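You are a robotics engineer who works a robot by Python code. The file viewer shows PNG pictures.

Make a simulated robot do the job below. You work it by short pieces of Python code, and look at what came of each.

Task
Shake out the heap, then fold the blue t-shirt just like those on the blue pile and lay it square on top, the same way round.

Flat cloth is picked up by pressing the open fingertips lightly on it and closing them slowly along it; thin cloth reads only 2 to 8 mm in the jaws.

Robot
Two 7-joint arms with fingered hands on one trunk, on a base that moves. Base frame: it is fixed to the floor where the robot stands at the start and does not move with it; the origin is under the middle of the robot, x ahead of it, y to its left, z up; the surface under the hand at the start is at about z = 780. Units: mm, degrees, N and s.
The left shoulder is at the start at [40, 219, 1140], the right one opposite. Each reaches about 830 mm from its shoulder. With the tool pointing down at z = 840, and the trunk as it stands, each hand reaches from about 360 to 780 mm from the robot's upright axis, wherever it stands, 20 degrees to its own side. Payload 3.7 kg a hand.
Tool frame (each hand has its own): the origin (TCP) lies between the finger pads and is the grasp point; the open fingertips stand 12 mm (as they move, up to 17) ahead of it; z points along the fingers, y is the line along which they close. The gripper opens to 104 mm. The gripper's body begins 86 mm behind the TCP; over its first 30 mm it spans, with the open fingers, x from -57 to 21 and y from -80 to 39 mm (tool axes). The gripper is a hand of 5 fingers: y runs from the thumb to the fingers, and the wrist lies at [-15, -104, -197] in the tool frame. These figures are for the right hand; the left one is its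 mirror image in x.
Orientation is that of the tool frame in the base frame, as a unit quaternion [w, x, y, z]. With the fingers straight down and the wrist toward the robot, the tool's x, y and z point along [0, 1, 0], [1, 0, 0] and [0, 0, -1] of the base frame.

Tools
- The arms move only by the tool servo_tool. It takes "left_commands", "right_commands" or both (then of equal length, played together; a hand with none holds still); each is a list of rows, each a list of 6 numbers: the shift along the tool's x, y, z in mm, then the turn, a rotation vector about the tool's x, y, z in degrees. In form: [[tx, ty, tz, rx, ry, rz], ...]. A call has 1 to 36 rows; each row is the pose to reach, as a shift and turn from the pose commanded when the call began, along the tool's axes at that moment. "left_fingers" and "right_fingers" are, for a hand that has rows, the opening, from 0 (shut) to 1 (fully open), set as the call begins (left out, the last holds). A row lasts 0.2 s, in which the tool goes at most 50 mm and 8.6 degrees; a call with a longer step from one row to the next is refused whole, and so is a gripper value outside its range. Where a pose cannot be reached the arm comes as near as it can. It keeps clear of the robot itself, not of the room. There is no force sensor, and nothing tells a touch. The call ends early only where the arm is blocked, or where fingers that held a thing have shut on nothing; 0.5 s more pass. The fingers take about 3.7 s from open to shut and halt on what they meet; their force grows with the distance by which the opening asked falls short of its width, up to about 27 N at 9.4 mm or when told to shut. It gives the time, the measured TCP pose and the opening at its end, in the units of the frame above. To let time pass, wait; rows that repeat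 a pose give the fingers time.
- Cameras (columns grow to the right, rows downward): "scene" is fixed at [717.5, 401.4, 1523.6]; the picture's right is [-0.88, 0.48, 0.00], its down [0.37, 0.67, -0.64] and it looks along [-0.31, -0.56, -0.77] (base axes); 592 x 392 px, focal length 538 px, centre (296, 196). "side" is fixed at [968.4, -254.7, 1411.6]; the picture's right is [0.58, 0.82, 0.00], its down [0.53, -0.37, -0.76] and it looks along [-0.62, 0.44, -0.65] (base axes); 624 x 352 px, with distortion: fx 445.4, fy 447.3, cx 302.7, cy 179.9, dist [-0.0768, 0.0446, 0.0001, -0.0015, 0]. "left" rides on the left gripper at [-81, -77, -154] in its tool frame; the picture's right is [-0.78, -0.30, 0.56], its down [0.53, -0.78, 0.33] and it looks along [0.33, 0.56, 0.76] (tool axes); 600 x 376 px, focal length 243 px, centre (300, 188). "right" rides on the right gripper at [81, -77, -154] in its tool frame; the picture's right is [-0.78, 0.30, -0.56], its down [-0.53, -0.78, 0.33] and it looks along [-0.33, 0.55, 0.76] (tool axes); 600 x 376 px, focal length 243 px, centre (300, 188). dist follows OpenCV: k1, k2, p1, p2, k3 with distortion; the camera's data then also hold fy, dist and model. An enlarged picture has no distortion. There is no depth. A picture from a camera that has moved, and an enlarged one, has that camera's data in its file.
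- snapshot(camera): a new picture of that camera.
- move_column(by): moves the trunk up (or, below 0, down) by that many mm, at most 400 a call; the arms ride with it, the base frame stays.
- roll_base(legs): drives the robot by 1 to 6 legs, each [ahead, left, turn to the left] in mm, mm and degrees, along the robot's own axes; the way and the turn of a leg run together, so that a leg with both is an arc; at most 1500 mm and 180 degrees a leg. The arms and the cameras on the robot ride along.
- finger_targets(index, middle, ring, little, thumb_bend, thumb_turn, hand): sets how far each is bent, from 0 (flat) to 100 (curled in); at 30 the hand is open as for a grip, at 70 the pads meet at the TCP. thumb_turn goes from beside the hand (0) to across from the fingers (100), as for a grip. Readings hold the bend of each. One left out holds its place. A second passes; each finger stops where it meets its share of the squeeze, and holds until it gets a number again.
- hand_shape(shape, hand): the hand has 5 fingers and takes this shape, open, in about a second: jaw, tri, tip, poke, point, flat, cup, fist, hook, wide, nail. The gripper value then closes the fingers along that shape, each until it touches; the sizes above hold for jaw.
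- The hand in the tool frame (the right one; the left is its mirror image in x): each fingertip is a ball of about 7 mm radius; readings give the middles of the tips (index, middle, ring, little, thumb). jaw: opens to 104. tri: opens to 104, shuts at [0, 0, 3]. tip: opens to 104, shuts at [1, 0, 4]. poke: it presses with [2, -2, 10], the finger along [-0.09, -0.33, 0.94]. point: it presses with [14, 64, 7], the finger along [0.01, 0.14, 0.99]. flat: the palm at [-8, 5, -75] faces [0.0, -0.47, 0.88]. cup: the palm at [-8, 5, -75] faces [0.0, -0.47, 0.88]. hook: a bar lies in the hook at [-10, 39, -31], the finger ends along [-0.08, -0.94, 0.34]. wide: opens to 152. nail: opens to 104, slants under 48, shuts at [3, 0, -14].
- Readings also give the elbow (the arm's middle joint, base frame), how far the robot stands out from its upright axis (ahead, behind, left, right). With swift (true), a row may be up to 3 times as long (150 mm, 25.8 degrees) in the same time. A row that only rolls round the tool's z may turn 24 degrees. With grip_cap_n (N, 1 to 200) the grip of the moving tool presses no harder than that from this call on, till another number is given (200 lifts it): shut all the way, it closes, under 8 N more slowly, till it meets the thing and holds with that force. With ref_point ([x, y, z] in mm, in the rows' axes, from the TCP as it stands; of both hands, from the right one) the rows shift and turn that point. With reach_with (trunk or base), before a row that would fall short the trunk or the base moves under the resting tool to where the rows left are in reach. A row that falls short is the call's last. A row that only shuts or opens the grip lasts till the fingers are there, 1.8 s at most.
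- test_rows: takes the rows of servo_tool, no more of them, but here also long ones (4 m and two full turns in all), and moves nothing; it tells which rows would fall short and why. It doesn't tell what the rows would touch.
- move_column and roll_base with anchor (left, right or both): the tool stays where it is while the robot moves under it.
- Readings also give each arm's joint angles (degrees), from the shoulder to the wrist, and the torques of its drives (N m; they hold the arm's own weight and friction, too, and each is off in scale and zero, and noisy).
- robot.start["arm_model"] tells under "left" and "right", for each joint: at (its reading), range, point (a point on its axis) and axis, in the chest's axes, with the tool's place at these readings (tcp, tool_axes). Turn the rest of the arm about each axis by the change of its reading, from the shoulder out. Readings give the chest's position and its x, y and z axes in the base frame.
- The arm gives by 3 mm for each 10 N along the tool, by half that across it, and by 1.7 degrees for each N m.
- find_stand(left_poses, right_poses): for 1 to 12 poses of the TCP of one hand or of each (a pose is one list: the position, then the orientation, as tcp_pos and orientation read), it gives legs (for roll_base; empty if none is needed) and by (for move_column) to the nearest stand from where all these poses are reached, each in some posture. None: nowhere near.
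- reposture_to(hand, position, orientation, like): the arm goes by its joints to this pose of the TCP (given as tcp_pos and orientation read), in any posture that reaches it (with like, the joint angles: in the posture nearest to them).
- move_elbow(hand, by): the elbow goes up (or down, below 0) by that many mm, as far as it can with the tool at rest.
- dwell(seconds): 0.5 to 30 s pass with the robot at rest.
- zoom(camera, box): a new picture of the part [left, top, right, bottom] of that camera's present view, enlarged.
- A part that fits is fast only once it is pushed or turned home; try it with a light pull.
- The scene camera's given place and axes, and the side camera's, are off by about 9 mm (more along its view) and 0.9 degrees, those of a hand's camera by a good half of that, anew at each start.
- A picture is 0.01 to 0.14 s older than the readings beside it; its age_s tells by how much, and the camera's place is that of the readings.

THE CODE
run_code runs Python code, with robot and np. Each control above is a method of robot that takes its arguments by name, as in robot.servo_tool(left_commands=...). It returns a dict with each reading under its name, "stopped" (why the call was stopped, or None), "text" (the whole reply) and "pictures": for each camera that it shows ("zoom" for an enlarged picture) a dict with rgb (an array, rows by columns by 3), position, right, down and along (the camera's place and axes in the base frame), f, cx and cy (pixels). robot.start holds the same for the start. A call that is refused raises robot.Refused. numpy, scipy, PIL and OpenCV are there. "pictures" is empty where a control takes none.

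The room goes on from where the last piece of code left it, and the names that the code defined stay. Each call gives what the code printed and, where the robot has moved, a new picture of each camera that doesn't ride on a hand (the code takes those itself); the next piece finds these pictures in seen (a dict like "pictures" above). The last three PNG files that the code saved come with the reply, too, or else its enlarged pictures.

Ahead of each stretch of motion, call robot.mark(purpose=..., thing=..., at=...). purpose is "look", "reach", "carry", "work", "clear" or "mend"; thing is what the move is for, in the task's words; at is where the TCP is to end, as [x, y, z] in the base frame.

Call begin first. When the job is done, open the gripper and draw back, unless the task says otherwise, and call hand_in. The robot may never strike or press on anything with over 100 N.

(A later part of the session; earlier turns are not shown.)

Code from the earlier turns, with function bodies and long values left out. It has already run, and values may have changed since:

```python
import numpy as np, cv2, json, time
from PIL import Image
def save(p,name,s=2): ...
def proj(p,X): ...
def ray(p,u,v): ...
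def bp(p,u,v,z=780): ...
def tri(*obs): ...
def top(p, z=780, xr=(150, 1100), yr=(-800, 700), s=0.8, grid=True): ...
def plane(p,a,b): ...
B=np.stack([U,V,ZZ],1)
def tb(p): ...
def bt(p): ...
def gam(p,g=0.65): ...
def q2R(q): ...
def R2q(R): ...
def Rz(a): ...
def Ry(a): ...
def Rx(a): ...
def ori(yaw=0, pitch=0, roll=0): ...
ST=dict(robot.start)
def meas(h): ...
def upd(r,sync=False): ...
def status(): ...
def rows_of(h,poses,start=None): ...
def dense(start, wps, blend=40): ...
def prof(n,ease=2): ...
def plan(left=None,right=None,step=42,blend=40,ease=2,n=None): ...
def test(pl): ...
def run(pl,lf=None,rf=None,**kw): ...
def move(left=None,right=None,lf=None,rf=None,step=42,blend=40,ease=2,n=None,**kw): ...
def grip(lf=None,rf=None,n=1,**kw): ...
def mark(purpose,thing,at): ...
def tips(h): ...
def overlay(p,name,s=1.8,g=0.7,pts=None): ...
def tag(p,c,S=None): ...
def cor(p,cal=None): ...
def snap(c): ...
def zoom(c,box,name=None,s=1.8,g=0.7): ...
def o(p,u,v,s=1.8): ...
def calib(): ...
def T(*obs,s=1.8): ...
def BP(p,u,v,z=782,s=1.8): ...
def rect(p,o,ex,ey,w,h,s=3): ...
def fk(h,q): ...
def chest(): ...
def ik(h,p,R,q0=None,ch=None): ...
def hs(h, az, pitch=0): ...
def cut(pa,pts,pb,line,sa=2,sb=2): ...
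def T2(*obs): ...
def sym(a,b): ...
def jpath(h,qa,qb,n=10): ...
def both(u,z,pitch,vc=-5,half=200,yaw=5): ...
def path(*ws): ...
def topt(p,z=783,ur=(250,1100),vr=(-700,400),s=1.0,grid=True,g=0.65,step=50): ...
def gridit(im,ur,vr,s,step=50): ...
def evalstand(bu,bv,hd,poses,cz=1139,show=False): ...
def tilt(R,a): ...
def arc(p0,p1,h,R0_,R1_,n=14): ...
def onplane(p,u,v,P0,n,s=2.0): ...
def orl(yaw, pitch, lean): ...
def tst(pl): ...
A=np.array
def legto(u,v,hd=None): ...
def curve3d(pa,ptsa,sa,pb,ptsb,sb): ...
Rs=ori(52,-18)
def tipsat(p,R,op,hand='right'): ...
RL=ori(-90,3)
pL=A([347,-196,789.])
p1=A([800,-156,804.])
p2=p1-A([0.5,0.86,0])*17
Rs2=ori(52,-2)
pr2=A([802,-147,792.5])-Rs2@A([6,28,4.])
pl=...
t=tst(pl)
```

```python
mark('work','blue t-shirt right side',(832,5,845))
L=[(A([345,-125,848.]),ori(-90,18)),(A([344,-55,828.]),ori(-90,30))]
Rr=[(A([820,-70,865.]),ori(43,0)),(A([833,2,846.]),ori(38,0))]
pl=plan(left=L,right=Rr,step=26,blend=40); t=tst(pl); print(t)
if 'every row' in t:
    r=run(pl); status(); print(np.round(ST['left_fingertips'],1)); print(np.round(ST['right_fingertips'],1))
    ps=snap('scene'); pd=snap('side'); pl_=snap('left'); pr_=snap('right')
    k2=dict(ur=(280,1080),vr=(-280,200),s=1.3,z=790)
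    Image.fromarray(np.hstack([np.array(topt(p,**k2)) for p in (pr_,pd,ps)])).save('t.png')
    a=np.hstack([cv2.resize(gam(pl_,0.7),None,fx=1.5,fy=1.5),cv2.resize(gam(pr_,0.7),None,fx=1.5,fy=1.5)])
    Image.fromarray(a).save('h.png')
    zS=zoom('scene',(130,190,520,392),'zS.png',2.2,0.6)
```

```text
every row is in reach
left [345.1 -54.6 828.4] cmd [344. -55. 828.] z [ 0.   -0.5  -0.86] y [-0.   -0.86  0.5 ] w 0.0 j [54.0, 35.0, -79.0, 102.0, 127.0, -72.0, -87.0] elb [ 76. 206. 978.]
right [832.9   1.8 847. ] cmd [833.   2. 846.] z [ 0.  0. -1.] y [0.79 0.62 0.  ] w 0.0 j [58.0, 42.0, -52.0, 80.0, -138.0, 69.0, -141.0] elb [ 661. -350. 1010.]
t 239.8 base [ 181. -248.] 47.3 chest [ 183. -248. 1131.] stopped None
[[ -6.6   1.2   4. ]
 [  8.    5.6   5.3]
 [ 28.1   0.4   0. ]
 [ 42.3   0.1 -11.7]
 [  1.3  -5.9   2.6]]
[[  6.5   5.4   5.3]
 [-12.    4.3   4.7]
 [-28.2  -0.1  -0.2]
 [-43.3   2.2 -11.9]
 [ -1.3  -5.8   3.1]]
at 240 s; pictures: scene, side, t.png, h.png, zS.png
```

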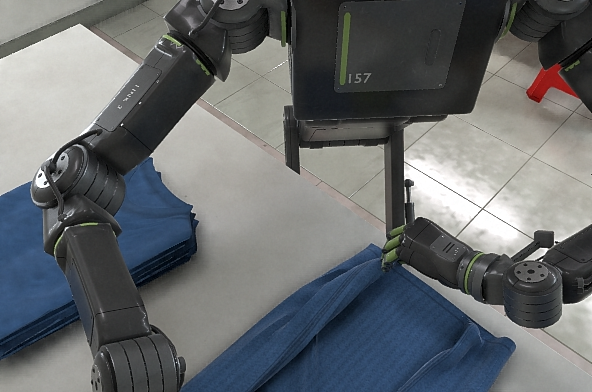

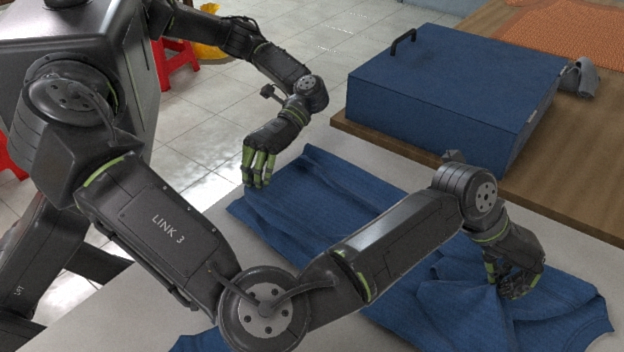

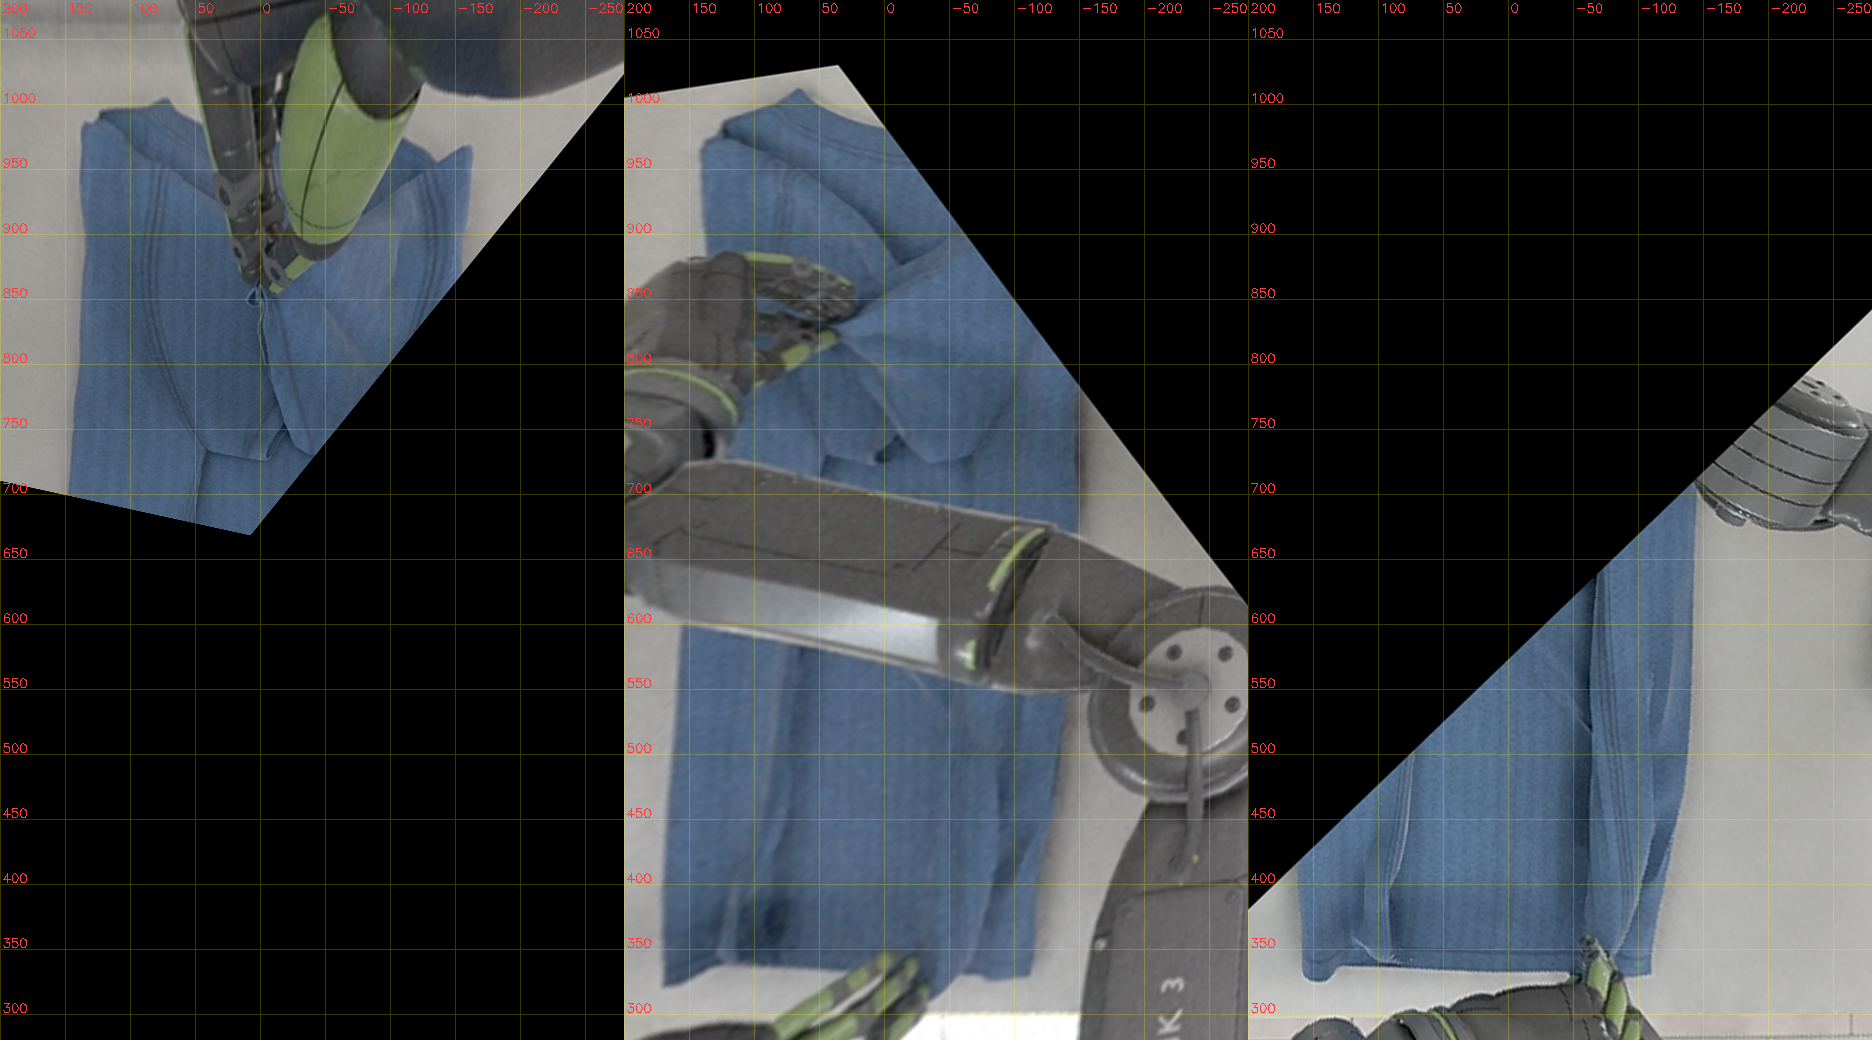

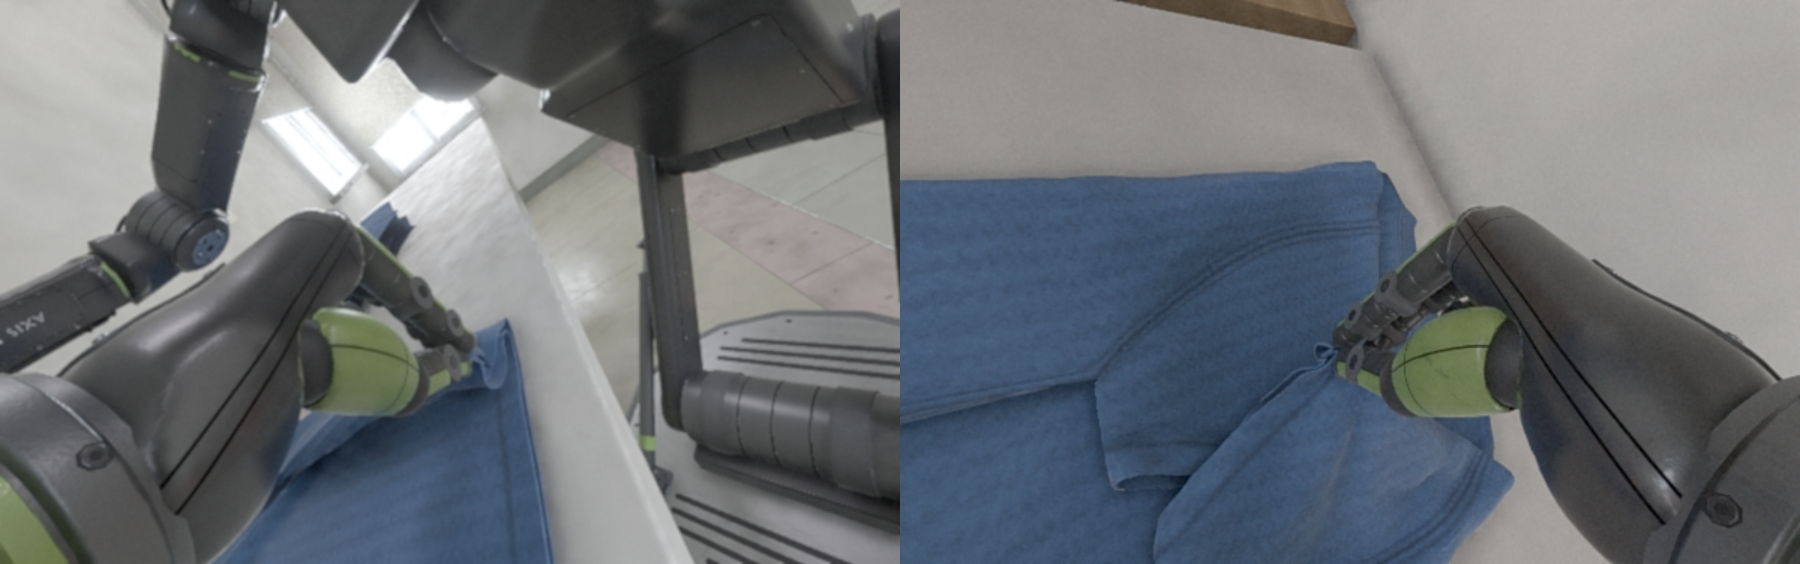

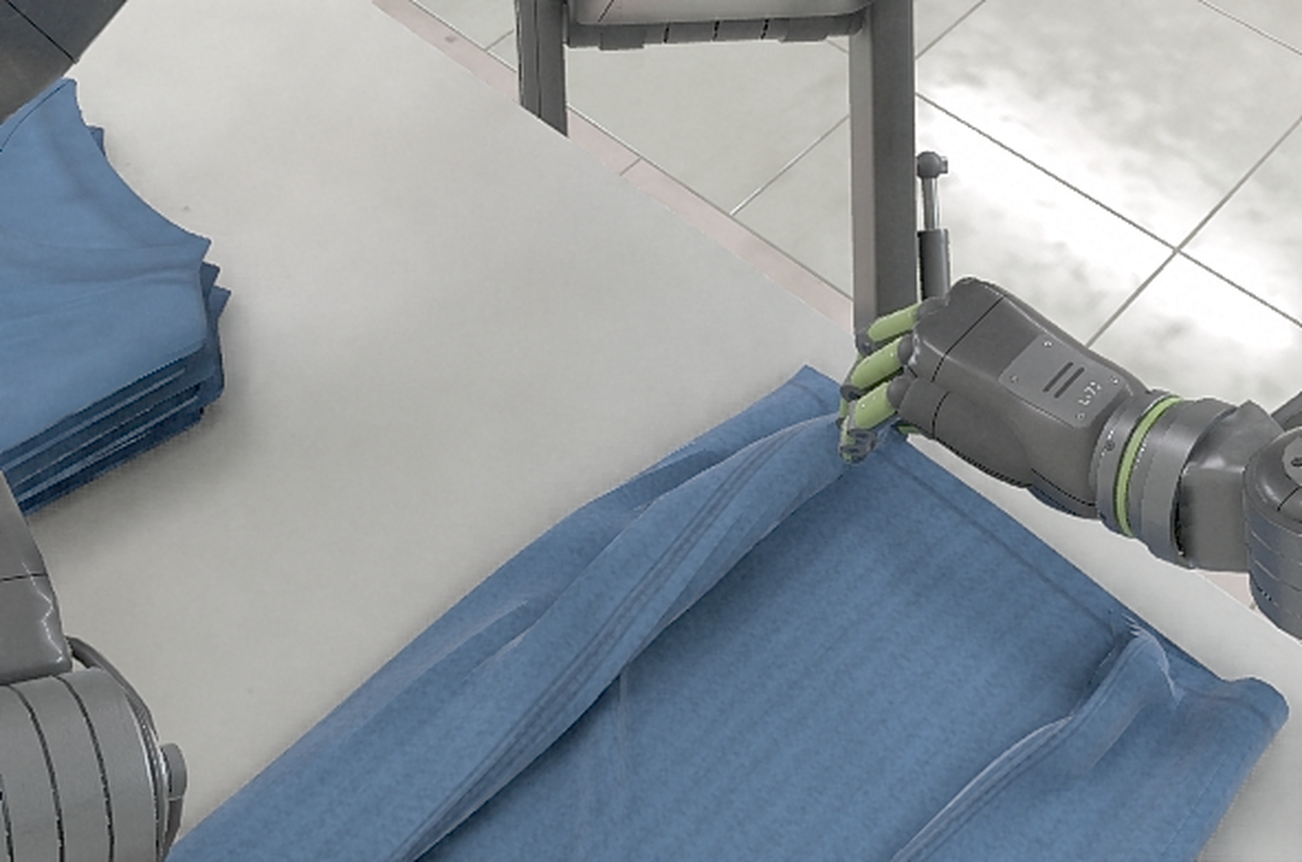

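```python
mark('work','blue t-shirt right side',(840,44,820))
L=[(A([343,-36,808.]),ori(-90,34))]
Rr=[(A([838,28,836.]),ori(36,0)),(A([841,44,820.]),ori(35,0))]
pl=plan(left=L,right=Rr,step=18,blend=20); t=tst(pl); print(t)
if 'every row' in t:
    r=run(pl); status()
    ps=snap('scene'); pd=snap('side'); pl_=snap('left'); pr_=snap('right')
    Image.fromarray(np.hstack([np.array(topt(p,**k2)) for p in (pr_,pd,ps)])).save('t.png')
    a=np.hstack([cv2.resize(gam(pl_,0.7),None,fx=1.5,fy=1.5),cv2.resize(gam(pr_,0.7),None,fx=1.5,fy=1.5)])
    Image.fromarray(a).save('h.png')
    zS=zoom('scene',(130,190,520,392),'zS.png',2.2,0.6)
```

```text
every row is in reach
left [343.9 -35.3 808.2] cmd [343. -36. 808.] z [ 0.   -0.56 -0.83] y [-0.   -0.83  0.56] w 0.0 j [51.0, 35.0, -77.0, 95.0, 130.0, -77.0, -94.0] elb [ 71. 199. 966.]
right [840.6  44.  820.6] cmd [841.  44. 820.] z [-0.  0. -1.] y [0.82 0.58 0.  ] w 0.0 j [60.0, 34.0, -55.0, 67.0, -142.0, 65.0, -140.0] elb [ 652. -303. 1004.]
t 241.1 base [ 181. -248.] 47.3 chest [ 183. -248. 1131.] stopped None
at 241 s; pictures: scene, side, t.png, h.png, zS.png
```

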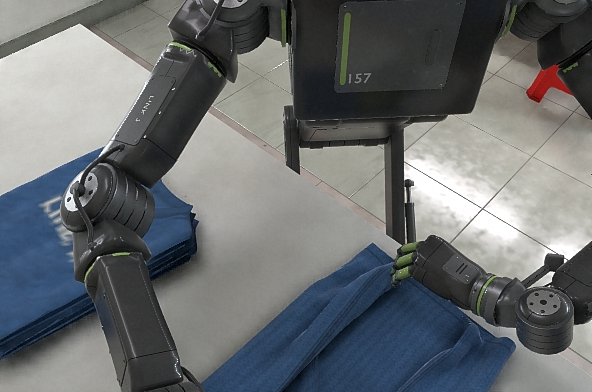

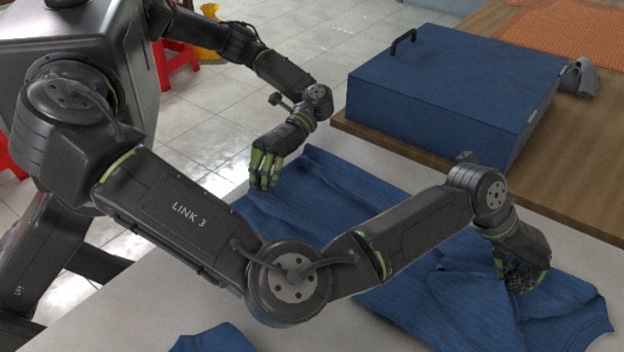

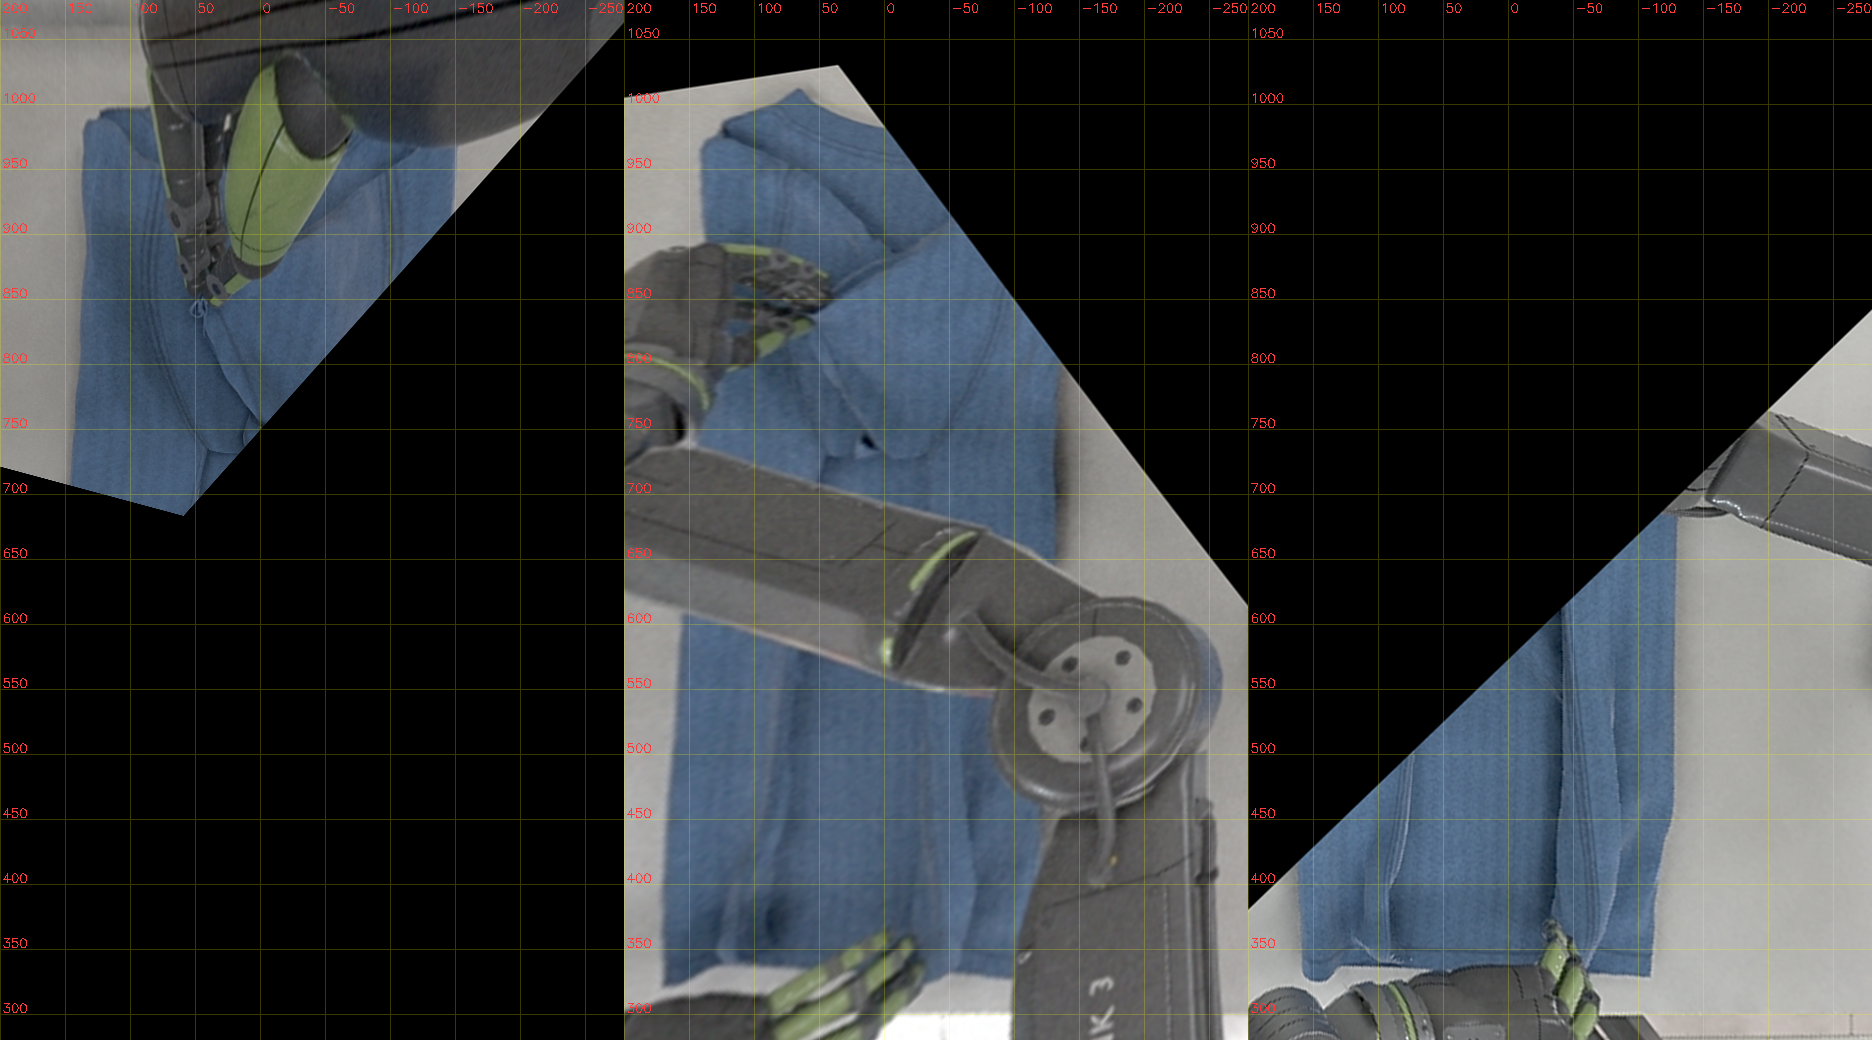

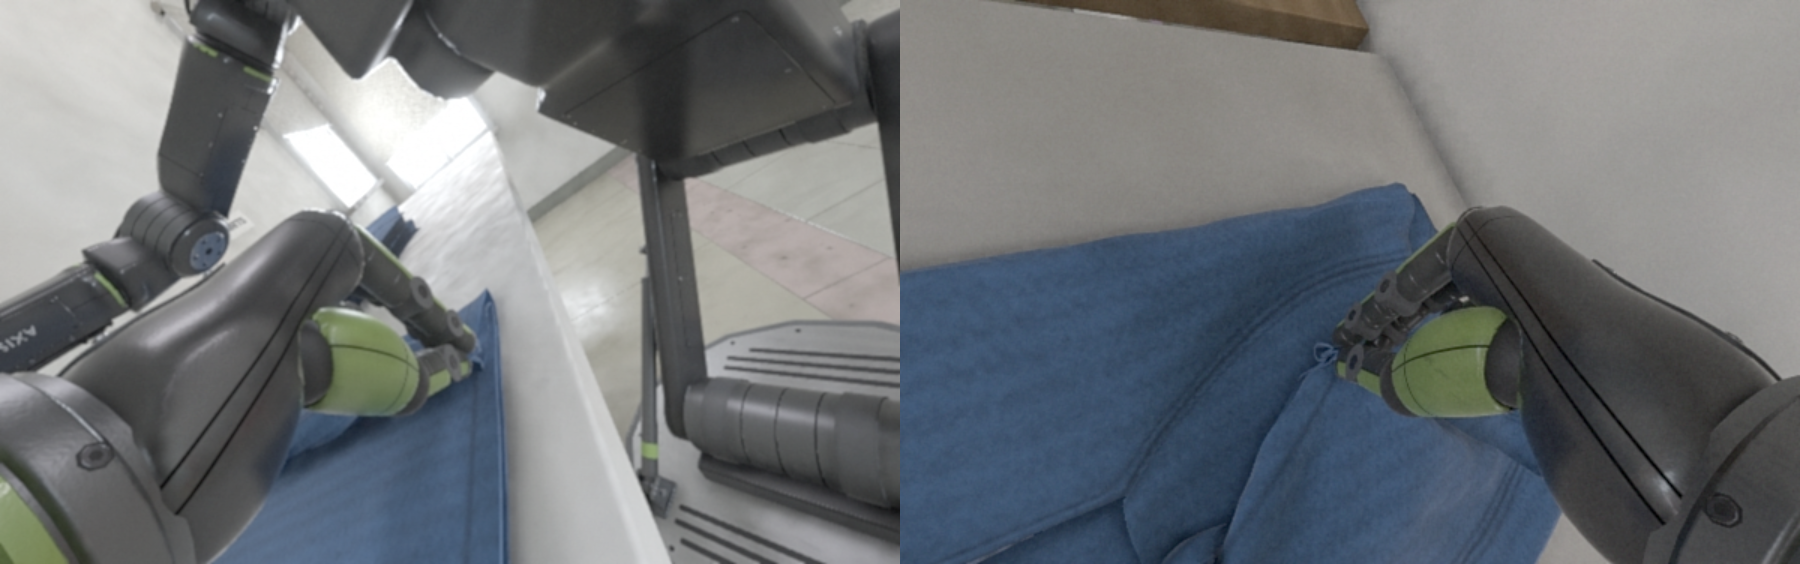

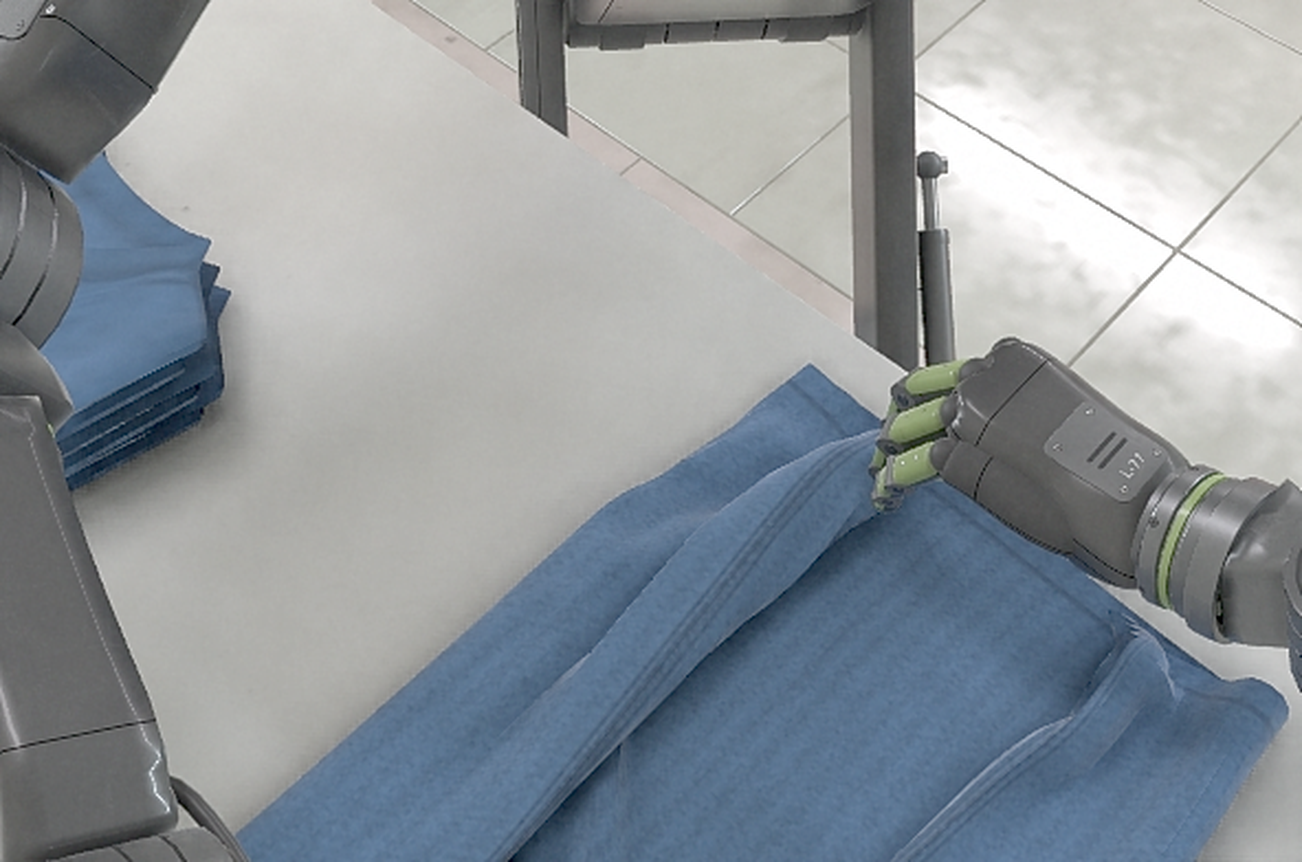

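```python
mark('work','blue t-shirt right side',(843,56,816))
pl=plan(left=[(A([342,-20,804.]),ori(-90,34))],right=[(A([843,56,816.]),ori(35,0))],n=2); t=tst(pl); print(t)
if 'every row' in t:
    r=run(pl); status()
    ps=snap('scene'); pd=snap('side'); pl_=snap('left'); pr_=snap('right')
    Image.fromarray(np.hstack([np.array(topt(p,**k2)) for p in (pr_,pd,ps)])).save('t.png')
    zB=zoom('left',(230,160,390,300),'zB.png',2.0,0.55)
    zS=zoom('scene',(130,190,520,392),'zS.png',2.2,0.6)
```

```text
every row is in reach
left [343.2 -19.9 804.3] cmd [342. -20. 804.] z [-0.   -0.56 -0.83] y [-0.   -0.83  0.56] w 0.0 j [52.0, 36.0, -78.0, 92.0, 132.0, -79.0, -97.0] elb [ 71. 201. 970.]
right [843.2  55.3 815.9] cmd [843.  56. 816.] z [ 0.  0. -1.] y [0.82 0.58 0.  ] w 0.0 j [61.0, 31.0, -55.0, 63.0, -143.0, 64.0, -140.0] elb [ 649. -290. 1005.]
t 242.7 base [ 181. -248.] 47.3 chest [ 183. -248. 1131.] stopped None
at 243 s; pictures: scene, side, t.png, zB.png, zS.png
```

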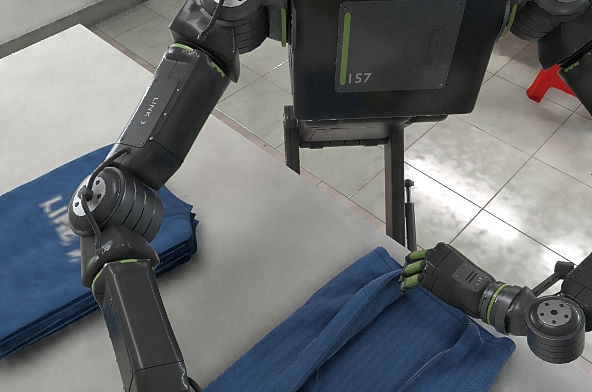

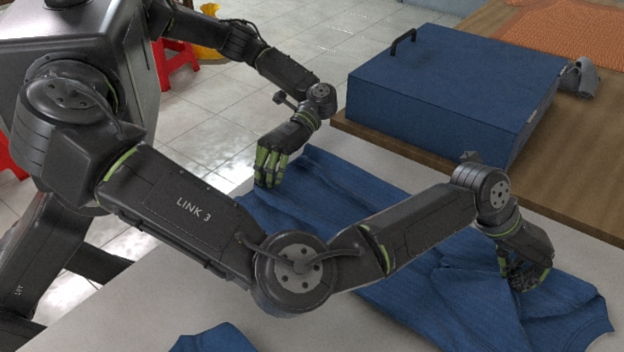

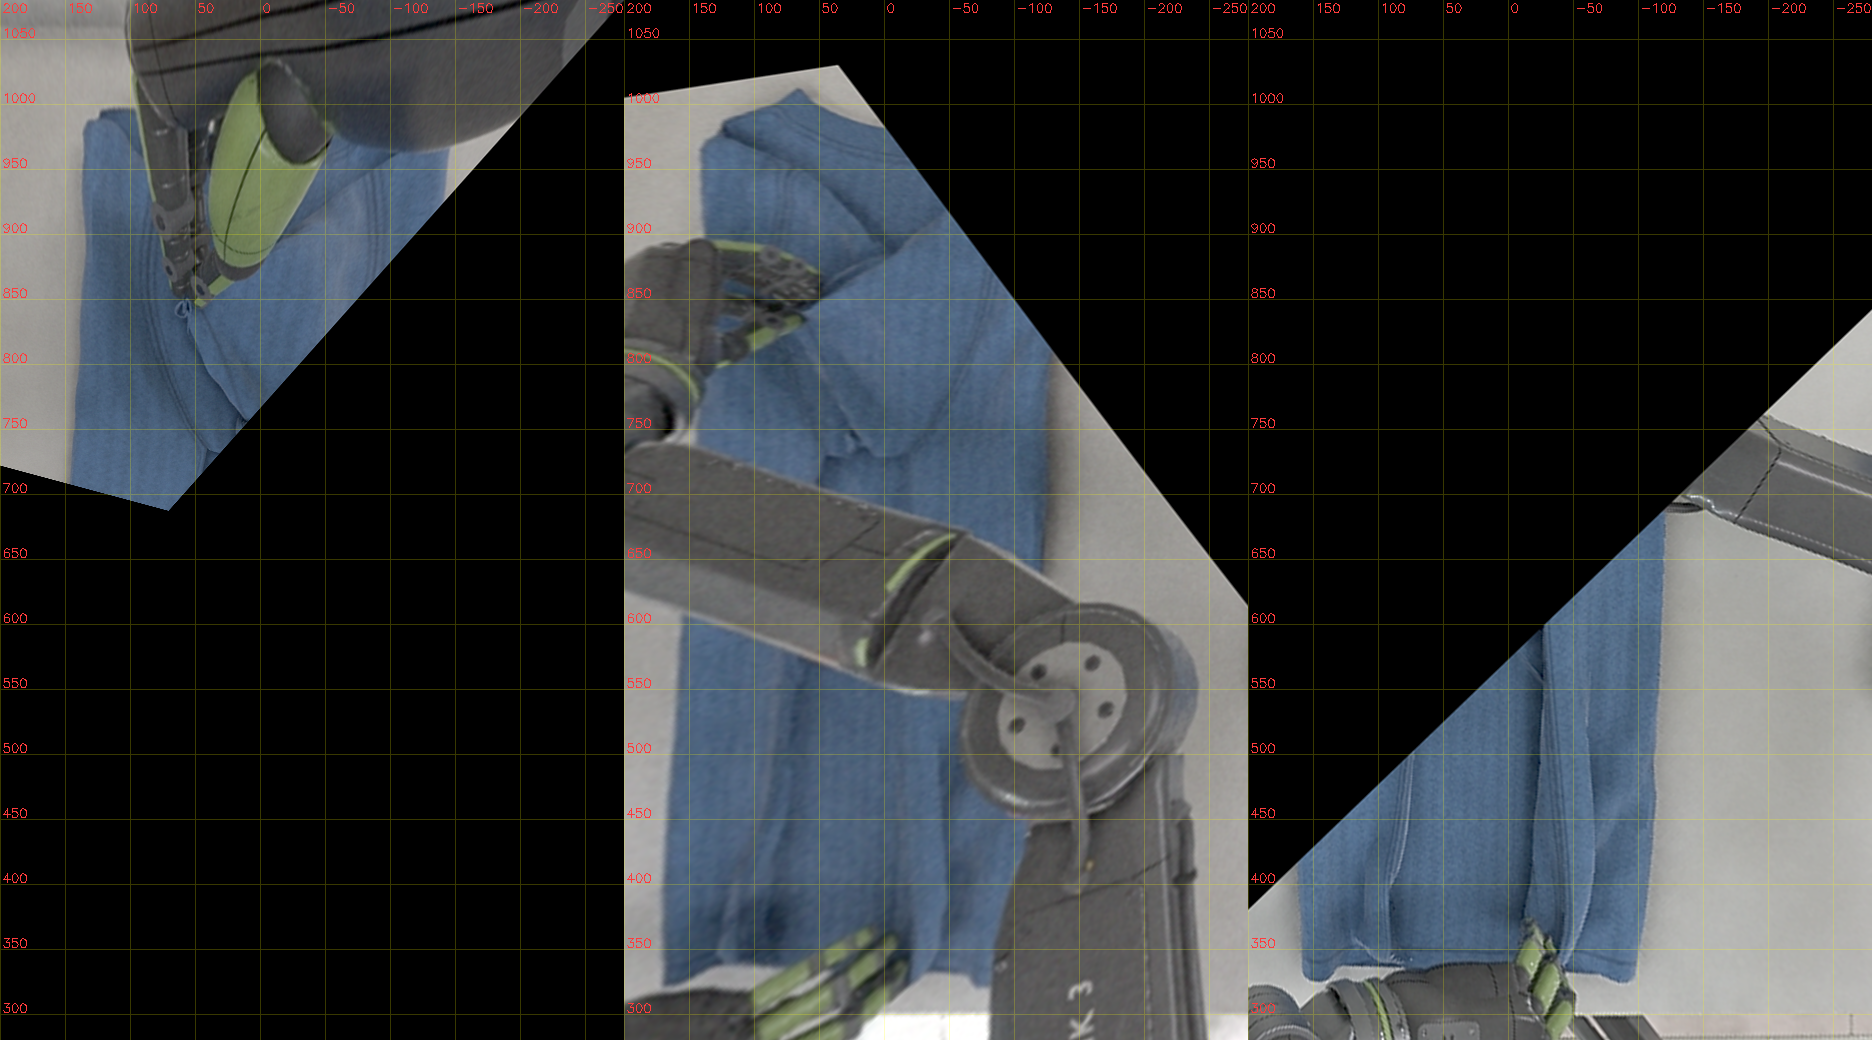

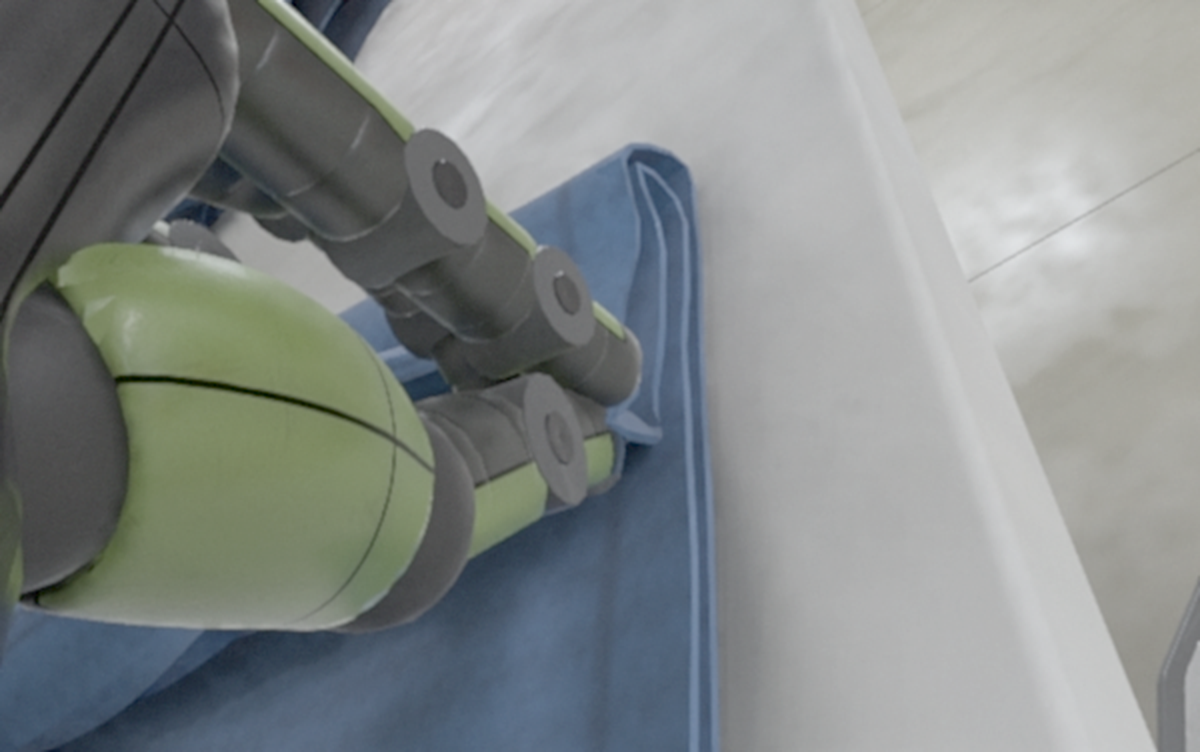

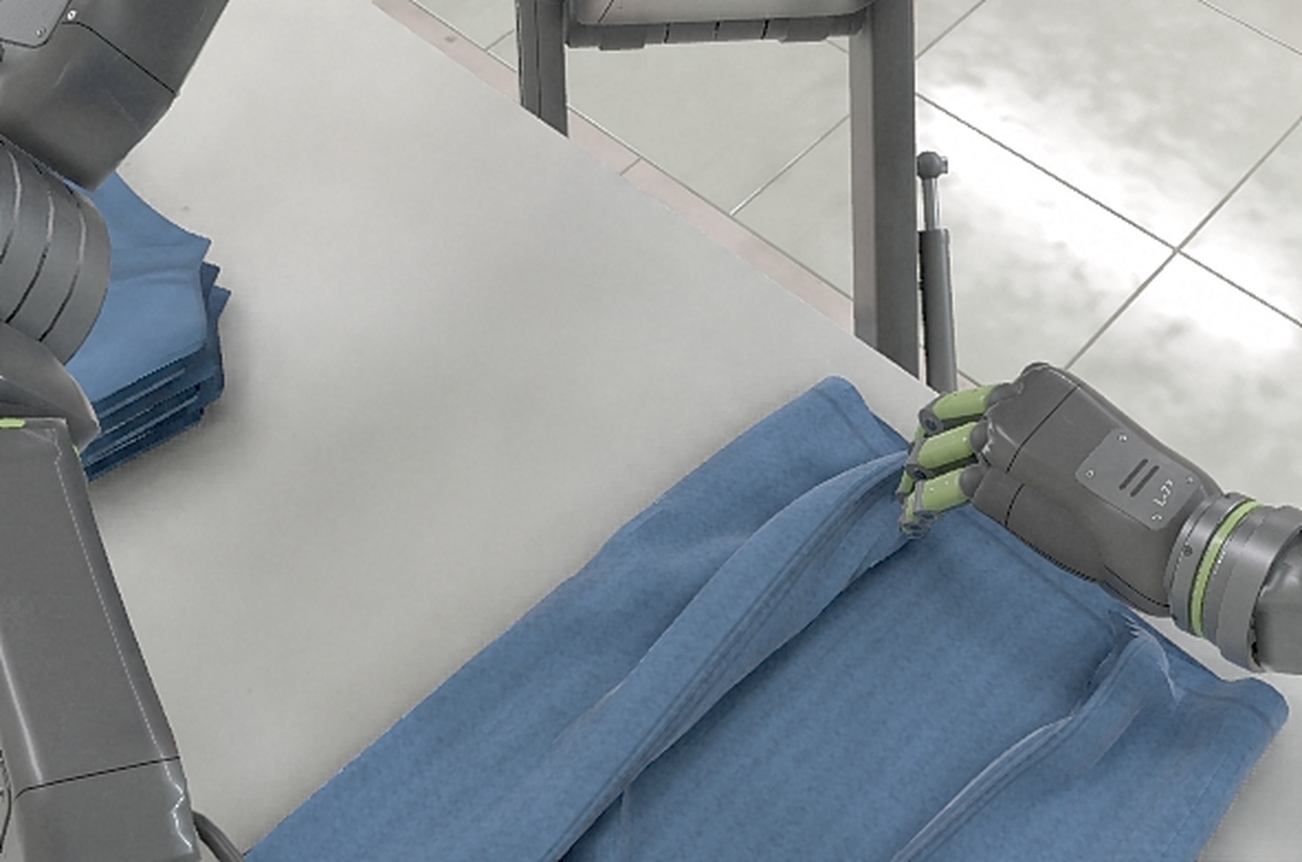

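```python
mark('clear','blue t-shirt right side',(835,50,885))
pl={'left':[(A([342,-23,806.]),ori(-90,32)),(A([342,-26,808.]),ori(-90,30)),(A([342,-26,808.]),ori(-90,30)),(A([342,-26,808.]),ori(-90,30))],'right':[(A([843,56,817.]),ori(35,0))]*4}
r=run(pl,lf=0.2,rf=0.25)
pl=plan(left=[(A([346,-12,842.]),ori(-90,20)),(A([384,30,835.]),ori(-90,3))],right=[(A([843,58,850.]),ori(33,0)),(A([815,30,905.]),ori(20,5))],step=28,blend=25); t=tst(pl); print(t)
if 'every row' in t:
    r=run(pl,lf=0.55,rf=0.33); status()
    ps=snap('scene'); pd=snap('side'); pl_=snap('left'); pr_=snap('right')
    Image.fromarray(np.hstack([np.array(topt(p,**k2)) for p in (pr_,pd,ps)])).save('t.png')
    a=np.hstack([cv2.resize(gam(pl_,0.7),None,fx=1.5,fy=1.5),cv2.resize(gam(pr_,0.7),None,fx=1.5,fy=1.5)])
    Image.fromarray(a).save('h.png')
    zS=zoom('scene',(130,190,520,392),'zS.png',2.2,0.6)
```

```text
every row is in reach
left [385.3  30.2 835. ] cmd [384.  30. 835.] z [ 0.   -0.05 -1.  ] y [ 0.   -1.    0.05] w 55.8 j [70.0, 32.0, -84.0, 100.0, 111.0, -76.0, -75.0] elb [ 116.  225. 1040.]
right [815.   29.3 904.8] cmd [815.  30. 905.] z [ 0.09  0.03 -1.  ] y [0.94 0.34 0.09] w 34.0 j [64.0, 36.0, -55.0, 84.0, -151.0, 86.0, -118.0] elb [ 661. -310. 1026.]
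t 246.0 base [ 181. -248.] 47.3 chest [ 183. -248. 1131.] stopped None
at 246 s; pictures: scene, side, t.png, h.png, zS.png
```

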